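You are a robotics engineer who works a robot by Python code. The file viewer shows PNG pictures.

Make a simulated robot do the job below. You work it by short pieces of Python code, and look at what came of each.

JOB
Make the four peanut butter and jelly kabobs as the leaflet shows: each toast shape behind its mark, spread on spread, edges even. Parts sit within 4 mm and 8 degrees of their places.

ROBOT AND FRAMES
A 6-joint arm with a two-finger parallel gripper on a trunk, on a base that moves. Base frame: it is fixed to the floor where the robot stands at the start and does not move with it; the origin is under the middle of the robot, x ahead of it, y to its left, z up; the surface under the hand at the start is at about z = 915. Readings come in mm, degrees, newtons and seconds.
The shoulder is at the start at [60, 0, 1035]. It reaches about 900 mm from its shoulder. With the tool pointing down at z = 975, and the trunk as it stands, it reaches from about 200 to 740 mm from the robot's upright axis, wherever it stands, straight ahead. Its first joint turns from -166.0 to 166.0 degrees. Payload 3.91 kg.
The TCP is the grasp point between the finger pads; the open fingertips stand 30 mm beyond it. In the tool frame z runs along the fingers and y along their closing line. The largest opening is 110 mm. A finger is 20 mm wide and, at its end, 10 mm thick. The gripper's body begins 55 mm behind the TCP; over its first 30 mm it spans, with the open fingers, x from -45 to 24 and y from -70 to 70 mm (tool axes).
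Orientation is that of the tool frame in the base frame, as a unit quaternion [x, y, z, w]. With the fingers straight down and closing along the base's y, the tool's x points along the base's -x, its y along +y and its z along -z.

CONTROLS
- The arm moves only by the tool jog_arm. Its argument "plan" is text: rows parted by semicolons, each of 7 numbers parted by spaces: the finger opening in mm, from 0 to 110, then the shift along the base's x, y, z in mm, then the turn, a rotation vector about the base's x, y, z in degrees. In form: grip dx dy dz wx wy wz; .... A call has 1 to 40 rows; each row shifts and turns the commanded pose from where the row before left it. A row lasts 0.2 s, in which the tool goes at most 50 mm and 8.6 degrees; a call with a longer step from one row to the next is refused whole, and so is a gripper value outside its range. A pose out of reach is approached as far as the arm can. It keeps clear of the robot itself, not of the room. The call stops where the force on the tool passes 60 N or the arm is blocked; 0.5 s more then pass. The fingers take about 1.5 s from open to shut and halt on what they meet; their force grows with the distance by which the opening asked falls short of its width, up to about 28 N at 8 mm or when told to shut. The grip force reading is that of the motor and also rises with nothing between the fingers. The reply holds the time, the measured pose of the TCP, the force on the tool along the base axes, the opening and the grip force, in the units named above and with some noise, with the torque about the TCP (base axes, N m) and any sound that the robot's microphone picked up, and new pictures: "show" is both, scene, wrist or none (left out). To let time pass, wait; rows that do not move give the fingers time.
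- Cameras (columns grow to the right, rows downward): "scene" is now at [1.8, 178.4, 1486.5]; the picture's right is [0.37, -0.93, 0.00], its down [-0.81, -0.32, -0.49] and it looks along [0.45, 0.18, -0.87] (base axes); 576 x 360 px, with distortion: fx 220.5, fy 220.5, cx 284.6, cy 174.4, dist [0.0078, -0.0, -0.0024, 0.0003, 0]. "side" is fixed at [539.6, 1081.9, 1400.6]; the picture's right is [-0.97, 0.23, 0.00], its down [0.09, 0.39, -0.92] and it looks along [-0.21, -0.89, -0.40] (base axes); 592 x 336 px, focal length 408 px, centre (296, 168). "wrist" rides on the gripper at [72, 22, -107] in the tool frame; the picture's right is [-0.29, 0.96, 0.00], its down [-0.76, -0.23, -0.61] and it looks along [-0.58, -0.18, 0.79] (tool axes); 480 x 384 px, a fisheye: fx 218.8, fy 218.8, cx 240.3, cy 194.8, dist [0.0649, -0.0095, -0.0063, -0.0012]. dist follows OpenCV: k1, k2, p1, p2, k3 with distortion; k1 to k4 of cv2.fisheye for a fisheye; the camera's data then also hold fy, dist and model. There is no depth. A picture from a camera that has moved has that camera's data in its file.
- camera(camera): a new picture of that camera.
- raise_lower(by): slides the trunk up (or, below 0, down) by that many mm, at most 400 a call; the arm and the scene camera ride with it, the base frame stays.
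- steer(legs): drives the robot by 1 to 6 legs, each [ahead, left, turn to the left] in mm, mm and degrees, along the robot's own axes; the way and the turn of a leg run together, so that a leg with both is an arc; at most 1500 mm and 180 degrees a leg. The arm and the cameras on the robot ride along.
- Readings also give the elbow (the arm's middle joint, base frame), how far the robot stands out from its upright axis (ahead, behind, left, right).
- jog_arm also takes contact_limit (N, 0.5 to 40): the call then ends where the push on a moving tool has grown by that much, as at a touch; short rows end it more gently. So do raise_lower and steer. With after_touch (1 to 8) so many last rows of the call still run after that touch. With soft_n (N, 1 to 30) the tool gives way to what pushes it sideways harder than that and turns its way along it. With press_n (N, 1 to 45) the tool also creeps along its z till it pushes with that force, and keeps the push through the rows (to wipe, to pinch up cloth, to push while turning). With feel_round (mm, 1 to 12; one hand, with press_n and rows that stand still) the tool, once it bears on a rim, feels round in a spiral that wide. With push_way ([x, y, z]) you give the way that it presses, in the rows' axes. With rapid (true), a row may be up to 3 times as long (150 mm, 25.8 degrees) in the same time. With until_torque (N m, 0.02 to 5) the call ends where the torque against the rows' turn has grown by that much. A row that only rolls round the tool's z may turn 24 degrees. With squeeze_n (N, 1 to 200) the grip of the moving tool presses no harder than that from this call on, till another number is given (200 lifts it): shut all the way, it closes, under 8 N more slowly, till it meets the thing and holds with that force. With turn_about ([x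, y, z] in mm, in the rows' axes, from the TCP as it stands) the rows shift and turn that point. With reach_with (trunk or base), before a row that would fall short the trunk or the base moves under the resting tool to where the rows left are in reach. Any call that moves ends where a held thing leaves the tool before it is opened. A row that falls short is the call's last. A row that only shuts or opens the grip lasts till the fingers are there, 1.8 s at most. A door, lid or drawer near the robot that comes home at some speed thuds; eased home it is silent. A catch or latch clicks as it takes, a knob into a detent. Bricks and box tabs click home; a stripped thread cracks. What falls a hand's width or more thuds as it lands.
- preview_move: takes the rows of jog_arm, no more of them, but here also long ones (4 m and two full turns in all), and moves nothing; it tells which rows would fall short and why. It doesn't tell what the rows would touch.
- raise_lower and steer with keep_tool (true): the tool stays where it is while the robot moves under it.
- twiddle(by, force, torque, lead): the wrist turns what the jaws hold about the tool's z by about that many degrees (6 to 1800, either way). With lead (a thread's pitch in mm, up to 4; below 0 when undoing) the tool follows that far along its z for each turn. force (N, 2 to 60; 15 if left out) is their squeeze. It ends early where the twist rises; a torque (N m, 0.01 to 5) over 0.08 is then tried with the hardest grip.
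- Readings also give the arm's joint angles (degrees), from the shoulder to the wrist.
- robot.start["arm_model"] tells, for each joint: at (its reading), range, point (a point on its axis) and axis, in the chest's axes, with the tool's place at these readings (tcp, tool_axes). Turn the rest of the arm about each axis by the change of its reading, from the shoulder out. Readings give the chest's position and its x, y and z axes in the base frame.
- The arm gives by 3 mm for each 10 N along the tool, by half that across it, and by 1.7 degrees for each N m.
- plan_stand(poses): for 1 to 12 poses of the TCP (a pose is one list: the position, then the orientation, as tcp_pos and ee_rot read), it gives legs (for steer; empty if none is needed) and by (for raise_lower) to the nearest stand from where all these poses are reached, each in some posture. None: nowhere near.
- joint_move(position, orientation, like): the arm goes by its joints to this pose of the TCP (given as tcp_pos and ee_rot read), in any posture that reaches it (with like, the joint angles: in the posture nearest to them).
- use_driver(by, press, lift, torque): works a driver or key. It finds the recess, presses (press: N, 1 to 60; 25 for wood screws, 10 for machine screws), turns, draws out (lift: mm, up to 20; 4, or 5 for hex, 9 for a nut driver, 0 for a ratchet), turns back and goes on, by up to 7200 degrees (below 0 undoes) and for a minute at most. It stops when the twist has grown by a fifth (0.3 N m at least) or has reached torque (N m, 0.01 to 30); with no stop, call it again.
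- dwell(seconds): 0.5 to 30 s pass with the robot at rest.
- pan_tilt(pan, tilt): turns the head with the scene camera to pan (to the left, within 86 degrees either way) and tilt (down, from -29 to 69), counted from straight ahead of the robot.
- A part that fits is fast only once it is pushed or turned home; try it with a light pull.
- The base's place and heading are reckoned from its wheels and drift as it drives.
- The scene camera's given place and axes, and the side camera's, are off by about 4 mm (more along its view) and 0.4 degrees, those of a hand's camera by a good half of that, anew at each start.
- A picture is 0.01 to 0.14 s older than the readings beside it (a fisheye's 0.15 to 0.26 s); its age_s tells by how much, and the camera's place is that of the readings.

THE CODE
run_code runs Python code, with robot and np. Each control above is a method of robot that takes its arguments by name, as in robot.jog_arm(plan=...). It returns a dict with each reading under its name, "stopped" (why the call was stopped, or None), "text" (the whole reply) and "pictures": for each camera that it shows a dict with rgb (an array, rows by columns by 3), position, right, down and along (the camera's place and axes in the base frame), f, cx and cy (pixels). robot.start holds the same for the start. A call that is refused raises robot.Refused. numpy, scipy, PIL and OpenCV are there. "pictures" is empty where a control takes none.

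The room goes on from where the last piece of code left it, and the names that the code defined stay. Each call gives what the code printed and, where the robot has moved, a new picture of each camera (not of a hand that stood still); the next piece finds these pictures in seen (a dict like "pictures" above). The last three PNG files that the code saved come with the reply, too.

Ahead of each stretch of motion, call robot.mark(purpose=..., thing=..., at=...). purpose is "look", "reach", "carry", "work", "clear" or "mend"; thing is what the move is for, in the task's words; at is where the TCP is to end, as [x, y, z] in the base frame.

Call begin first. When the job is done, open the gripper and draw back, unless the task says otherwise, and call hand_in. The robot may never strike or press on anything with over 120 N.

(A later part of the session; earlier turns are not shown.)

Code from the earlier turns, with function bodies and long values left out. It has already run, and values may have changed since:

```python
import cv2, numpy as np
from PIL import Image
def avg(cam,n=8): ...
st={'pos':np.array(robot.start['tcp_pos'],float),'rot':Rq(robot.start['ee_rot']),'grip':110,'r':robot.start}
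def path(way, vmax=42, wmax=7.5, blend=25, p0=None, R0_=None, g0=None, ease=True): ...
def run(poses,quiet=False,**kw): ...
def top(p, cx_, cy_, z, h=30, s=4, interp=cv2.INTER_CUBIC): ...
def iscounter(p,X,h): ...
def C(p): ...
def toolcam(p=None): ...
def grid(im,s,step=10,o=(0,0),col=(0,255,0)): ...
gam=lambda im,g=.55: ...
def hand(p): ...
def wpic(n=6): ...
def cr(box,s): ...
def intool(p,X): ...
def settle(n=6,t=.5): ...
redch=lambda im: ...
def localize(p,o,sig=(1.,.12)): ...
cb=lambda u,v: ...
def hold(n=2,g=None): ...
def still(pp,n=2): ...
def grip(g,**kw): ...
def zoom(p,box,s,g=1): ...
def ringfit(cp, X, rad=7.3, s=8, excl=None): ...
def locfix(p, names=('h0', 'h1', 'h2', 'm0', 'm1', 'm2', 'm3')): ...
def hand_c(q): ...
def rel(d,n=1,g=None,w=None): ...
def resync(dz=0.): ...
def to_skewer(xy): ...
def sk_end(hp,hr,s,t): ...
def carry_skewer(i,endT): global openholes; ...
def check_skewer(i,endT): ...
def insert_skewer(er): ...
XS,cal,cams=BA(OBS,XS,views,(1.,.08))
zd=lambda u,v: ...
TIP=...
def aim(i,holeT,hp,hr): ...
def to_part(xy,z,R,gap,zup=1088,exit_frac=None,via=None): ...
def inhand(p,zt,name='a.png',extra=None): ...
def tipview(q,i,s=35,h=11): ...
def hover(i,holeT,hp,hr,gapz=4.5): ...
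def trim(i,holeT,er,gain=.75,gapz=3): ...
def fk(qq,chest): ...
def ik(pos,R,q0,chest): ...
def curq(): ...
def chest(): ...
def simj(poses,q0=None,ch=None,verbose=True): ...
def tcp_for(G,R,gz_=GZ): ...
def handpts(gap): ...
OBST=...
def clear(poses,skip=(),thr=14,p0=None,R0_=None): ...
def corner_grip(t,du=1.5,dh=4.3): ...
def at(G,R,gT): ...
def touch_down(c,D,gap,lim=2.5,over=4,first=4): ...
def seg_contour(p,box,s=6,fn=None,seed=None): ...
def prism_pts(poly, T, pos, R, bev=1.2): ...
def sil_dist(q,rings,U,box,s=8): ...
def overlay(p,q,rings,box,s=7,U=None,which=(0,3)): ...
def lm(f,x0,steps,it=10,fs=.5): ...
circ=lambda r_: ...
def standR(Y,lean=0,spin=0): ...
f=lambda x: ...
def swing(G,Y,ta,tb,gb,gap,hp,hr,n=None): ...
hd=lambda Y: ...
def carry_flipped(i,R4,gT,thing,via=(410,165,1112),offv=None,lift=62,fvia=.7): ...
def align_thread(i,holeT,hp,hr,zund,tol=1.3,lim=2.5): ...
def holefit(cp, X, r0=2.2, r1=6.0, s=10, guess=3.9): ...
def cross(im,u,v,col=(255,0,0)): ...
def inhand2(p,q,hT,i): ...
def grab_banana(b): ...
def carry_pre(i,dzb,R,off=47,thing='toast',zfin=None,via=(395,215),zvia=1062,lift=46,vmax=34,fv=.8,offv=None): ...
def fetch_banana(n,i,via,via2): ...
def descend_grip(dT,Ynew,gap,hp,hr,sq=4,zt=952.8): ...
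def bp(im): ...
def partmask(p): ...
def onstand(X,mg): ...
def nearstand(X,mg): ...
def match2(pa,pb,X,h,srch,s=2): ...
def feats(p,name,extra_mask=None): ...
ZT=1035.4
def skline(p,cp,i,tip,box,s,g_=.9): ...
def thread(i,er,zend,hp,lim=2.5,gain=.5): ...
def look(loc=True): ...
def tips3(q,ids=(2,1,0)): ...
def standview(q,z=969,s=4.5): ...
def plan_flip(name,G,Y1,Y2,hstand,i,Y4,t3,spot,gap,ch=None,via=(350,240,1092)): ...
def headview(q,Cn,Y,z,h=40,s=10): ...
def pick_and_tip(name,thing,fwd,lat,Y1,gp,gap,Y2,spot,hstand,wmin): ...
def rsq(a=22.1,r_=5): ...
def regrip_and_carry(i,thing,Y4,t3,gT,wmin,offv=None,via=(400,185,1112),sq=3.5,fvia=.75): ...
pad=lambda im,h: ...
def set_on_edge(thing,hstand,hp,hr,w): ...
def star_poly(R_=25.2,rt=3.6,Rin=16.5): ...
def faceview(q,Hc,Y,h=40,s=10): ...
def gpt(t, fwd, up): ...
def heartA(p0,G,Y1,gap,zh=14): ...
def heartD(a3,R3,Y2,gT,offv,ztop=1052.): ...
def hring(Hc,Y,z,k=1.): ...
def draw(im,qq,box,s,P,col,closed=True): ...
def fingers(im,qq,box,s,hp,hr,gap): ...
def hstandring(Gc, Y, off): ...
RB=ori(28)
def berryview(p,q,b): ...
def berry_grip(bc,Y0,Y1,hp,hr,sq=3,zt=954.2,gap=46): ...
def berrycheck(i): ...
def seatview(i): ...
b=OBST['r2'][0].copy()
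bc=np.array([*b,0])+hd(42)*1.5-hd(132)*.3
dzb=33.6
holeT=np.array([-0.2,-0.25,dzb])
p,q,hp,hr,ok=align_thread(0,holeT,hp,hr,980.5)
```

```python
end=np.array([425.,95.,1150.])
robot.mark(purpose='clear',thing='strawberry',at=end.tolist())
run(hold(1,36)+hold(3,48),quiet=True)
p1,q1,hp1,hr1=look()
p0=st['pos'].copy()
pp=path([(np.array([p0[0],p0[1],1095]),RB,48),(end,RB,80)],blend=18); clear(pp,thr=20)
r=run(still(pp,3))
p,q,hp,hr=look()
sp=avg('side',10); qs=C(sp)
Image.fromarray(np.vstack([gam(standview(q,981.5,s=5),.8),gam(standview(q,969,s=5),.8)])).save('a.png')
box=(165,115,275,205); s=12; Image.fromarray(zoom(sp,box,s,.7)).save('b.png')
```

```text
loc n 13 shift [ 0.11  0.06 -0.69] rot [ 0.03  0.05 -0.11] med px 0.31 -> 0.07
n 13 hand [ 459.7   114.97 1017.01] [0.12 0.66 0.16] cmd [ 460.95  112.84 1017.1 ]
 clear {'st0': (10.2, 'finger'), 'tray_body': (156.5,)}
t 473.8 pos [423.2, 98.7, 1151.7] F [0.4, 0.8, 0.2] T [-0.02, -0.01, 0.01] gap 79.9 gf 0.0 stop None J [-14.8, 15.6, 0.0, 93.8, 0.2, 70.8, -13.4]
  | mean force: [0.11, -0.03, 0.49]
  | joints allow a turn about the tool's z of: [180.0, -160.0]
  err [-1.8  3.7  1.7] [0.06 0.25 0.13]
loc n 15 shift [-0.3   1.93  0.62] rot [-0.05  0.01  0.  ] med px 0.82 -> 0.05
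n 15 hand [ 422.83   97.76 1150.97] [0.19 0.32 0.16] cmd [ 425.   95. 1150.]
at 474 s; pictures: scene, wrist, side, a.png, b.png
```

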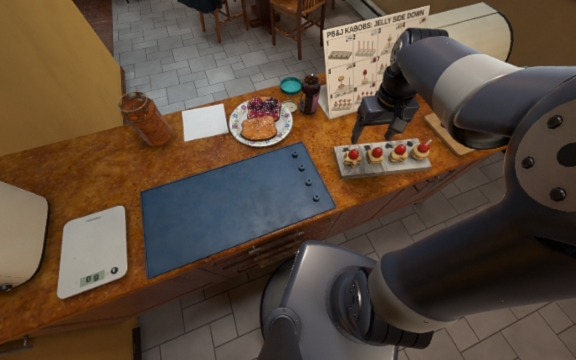

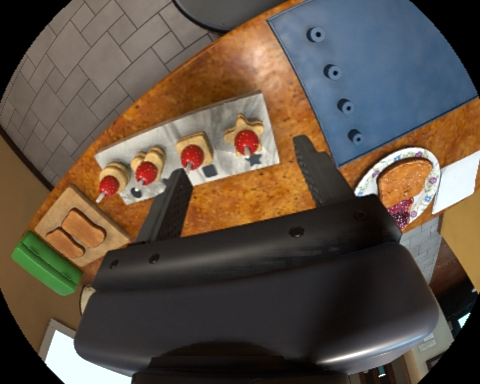

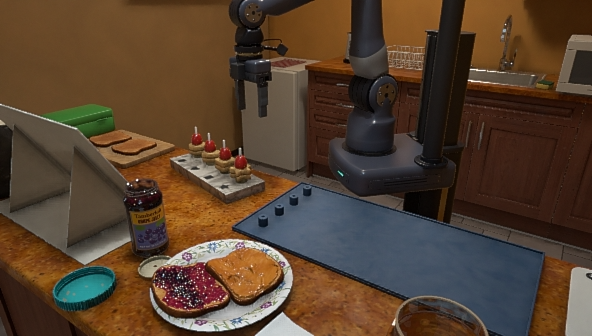

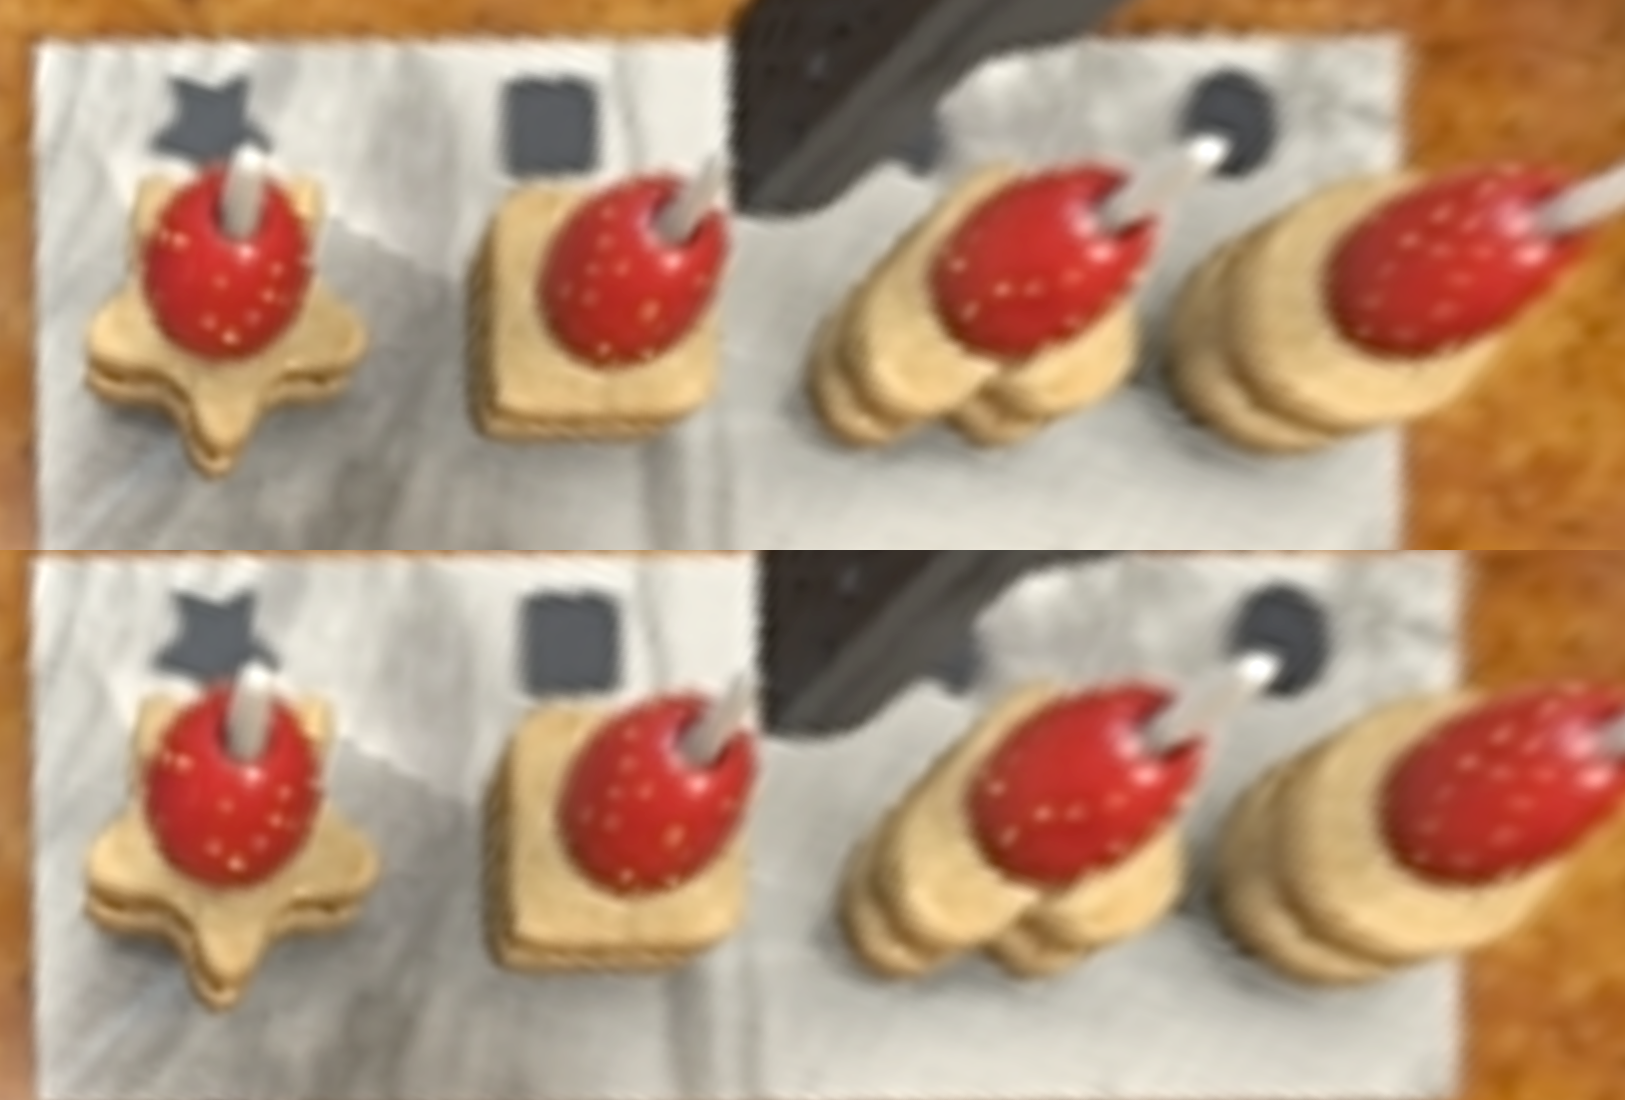

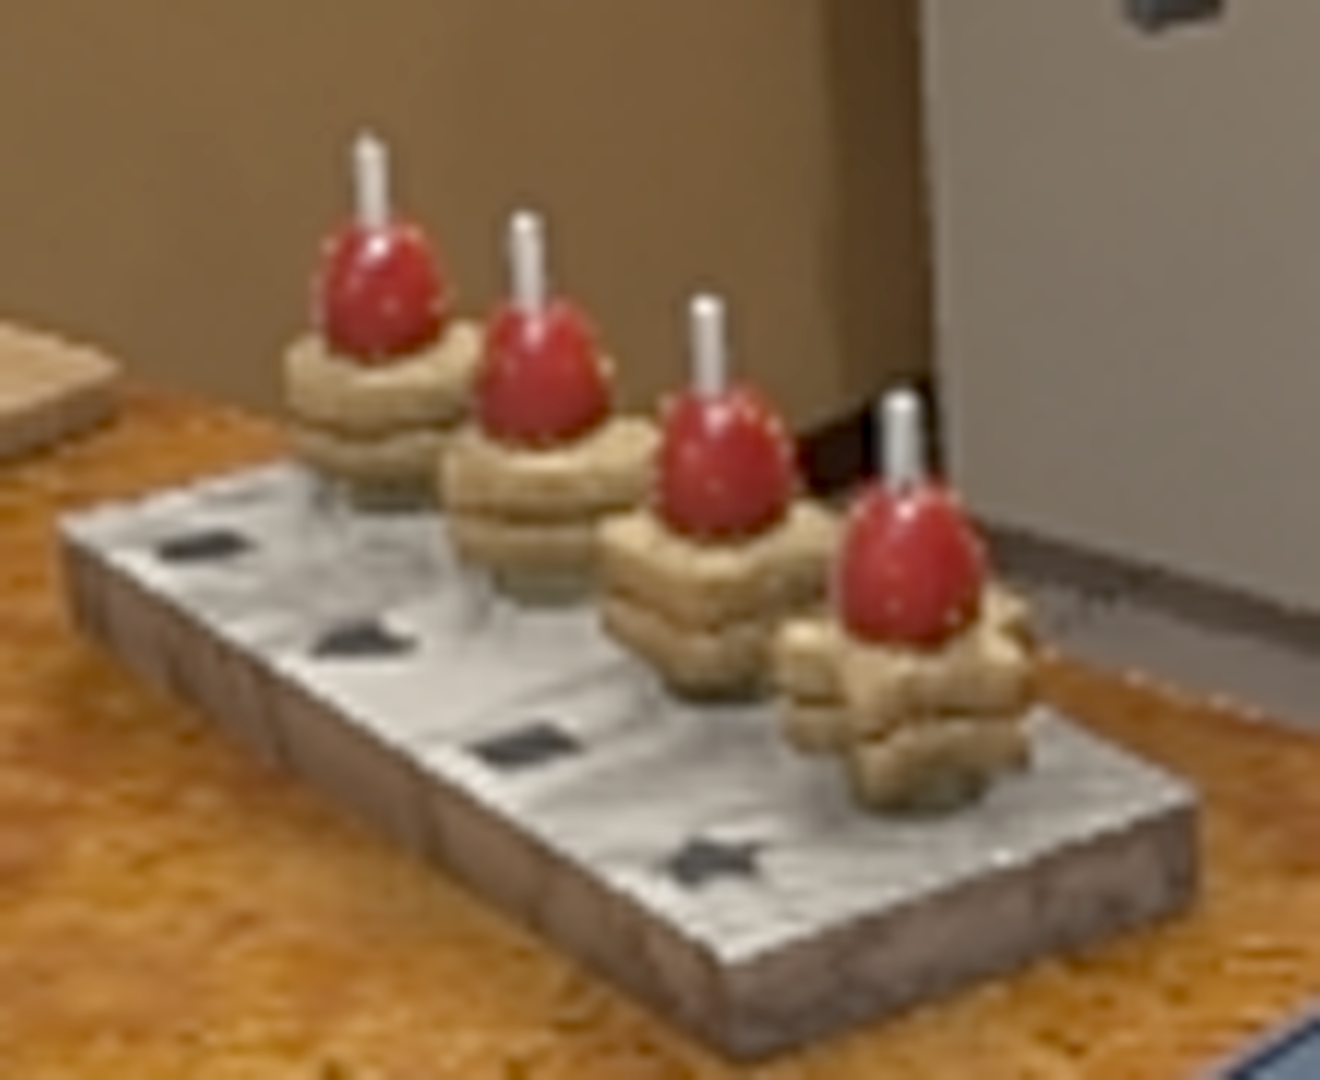

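```python
ims=[cross(grid(gam(top(q,*XS['h%d'%i][:2],ZT,12,16),.9),16,2,(0,0)),192,192) for i in (0,1,2,3)]
im=zoom(sp,box,s,.7).copy()
for i in range(4):
    h=XS['h%d'%i]; an=np.linspace(0,6.283,25)
    for z,rad in((1014.5,6),(981.5,11)): draw(im,qs,box,s,np.c_[h[0]+rad*np.cos(an),h[1]+rad*np.sin(an),np.full(25,z)],(0,255,0))
    draw(im,qs,box,s,[[h[0],h[1],1020],[h[0],h[1],ZT]],(0,255,0),False)
Image.fromarray(np.hstack(ims)).save('a.png'); Image.fromarray(im).save('b.png')
s0=robot.start['pictures']['side']['rgb']
Image.fromarray(cv2.resize(np.vstack([s0,np.asarray(sp['rgb']).astype(np.uint8)]),None,fx=2,fy=2,interpolation=cv2.INTER_CUBIC)).save('c.png')
```

```text
at 474 s; pictures: a.png, b.png, c.png
```

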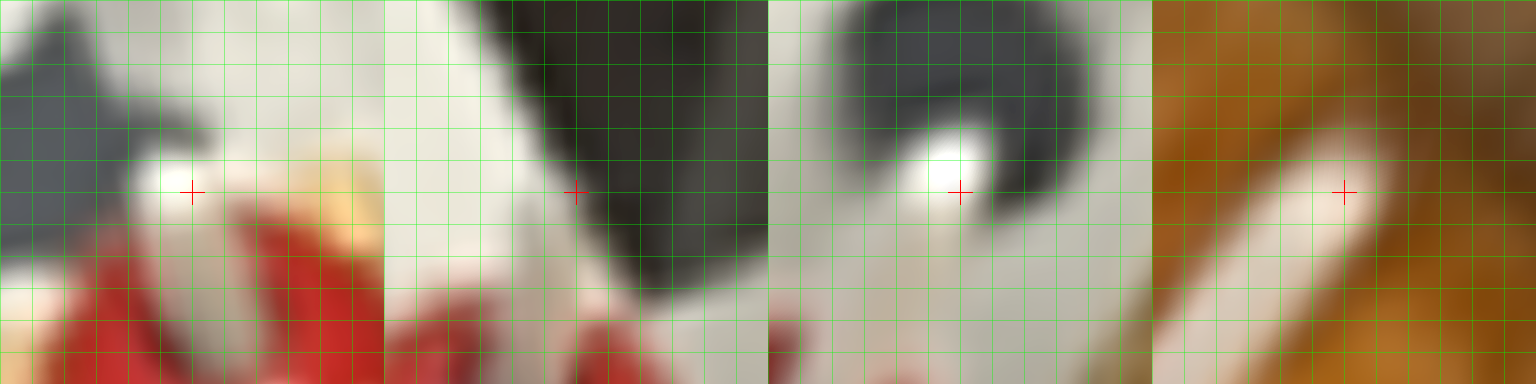

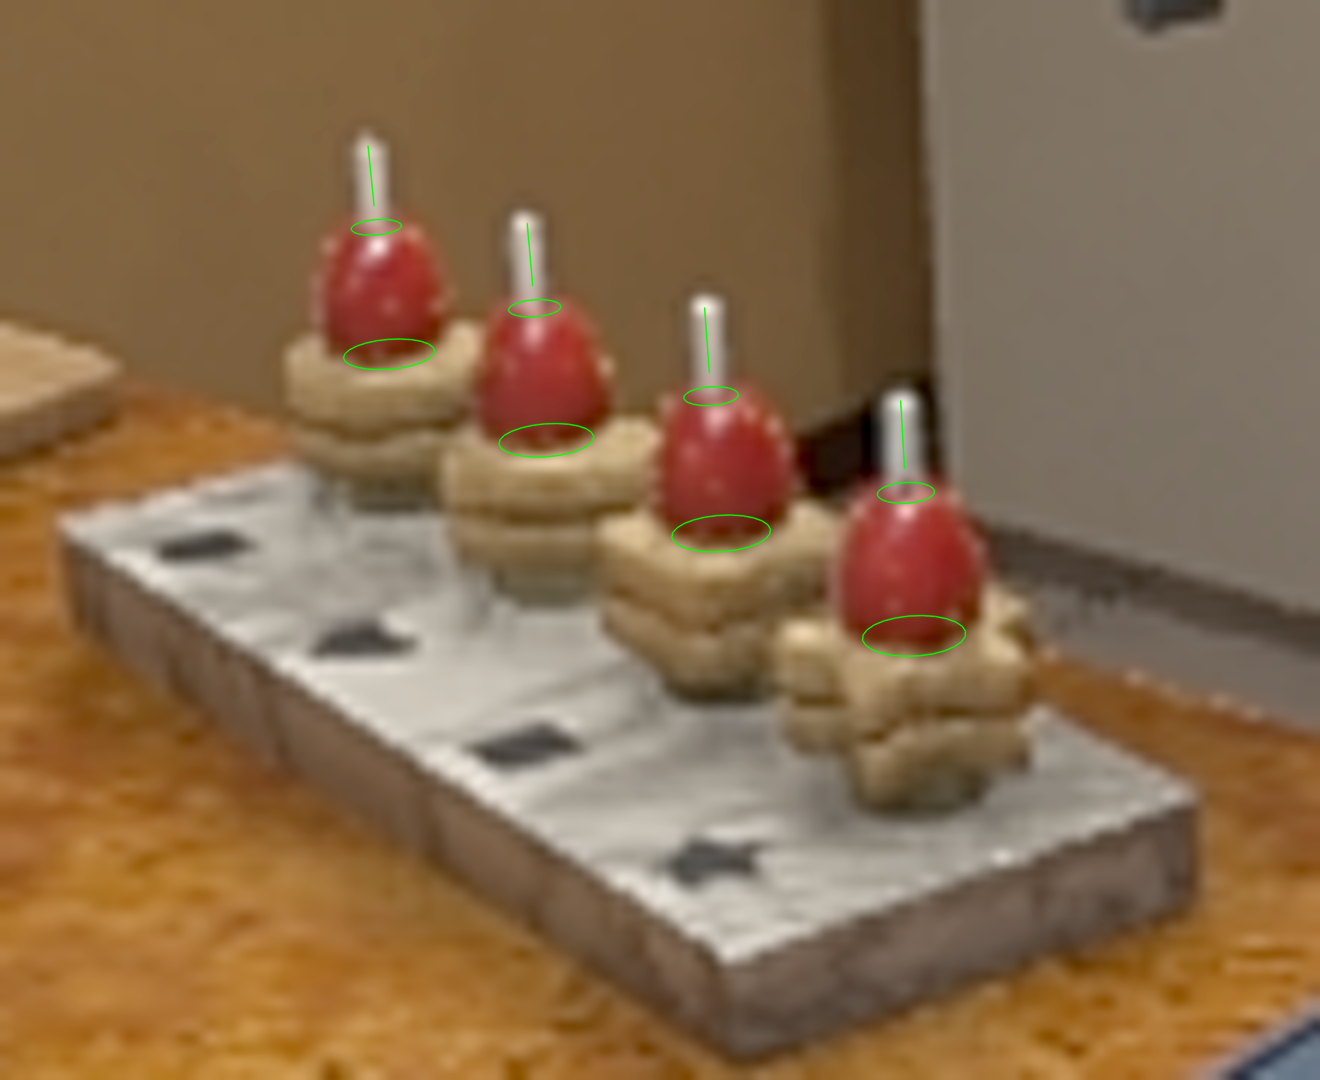

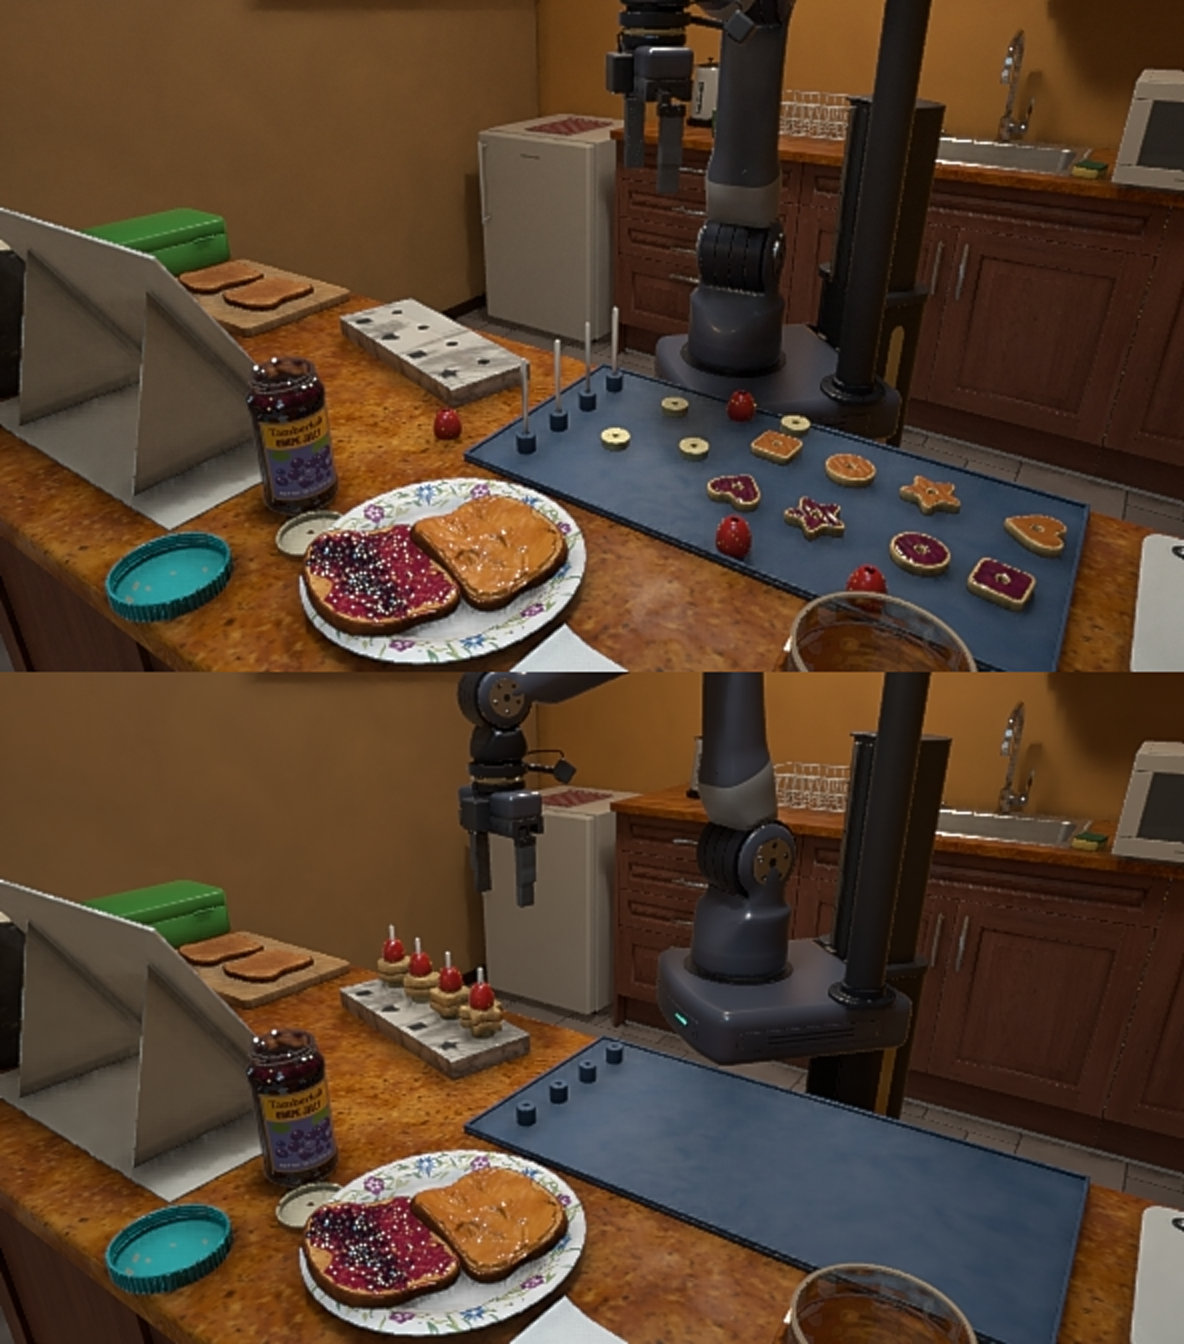

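Request:
hand_in()

```text
Handed in.
```

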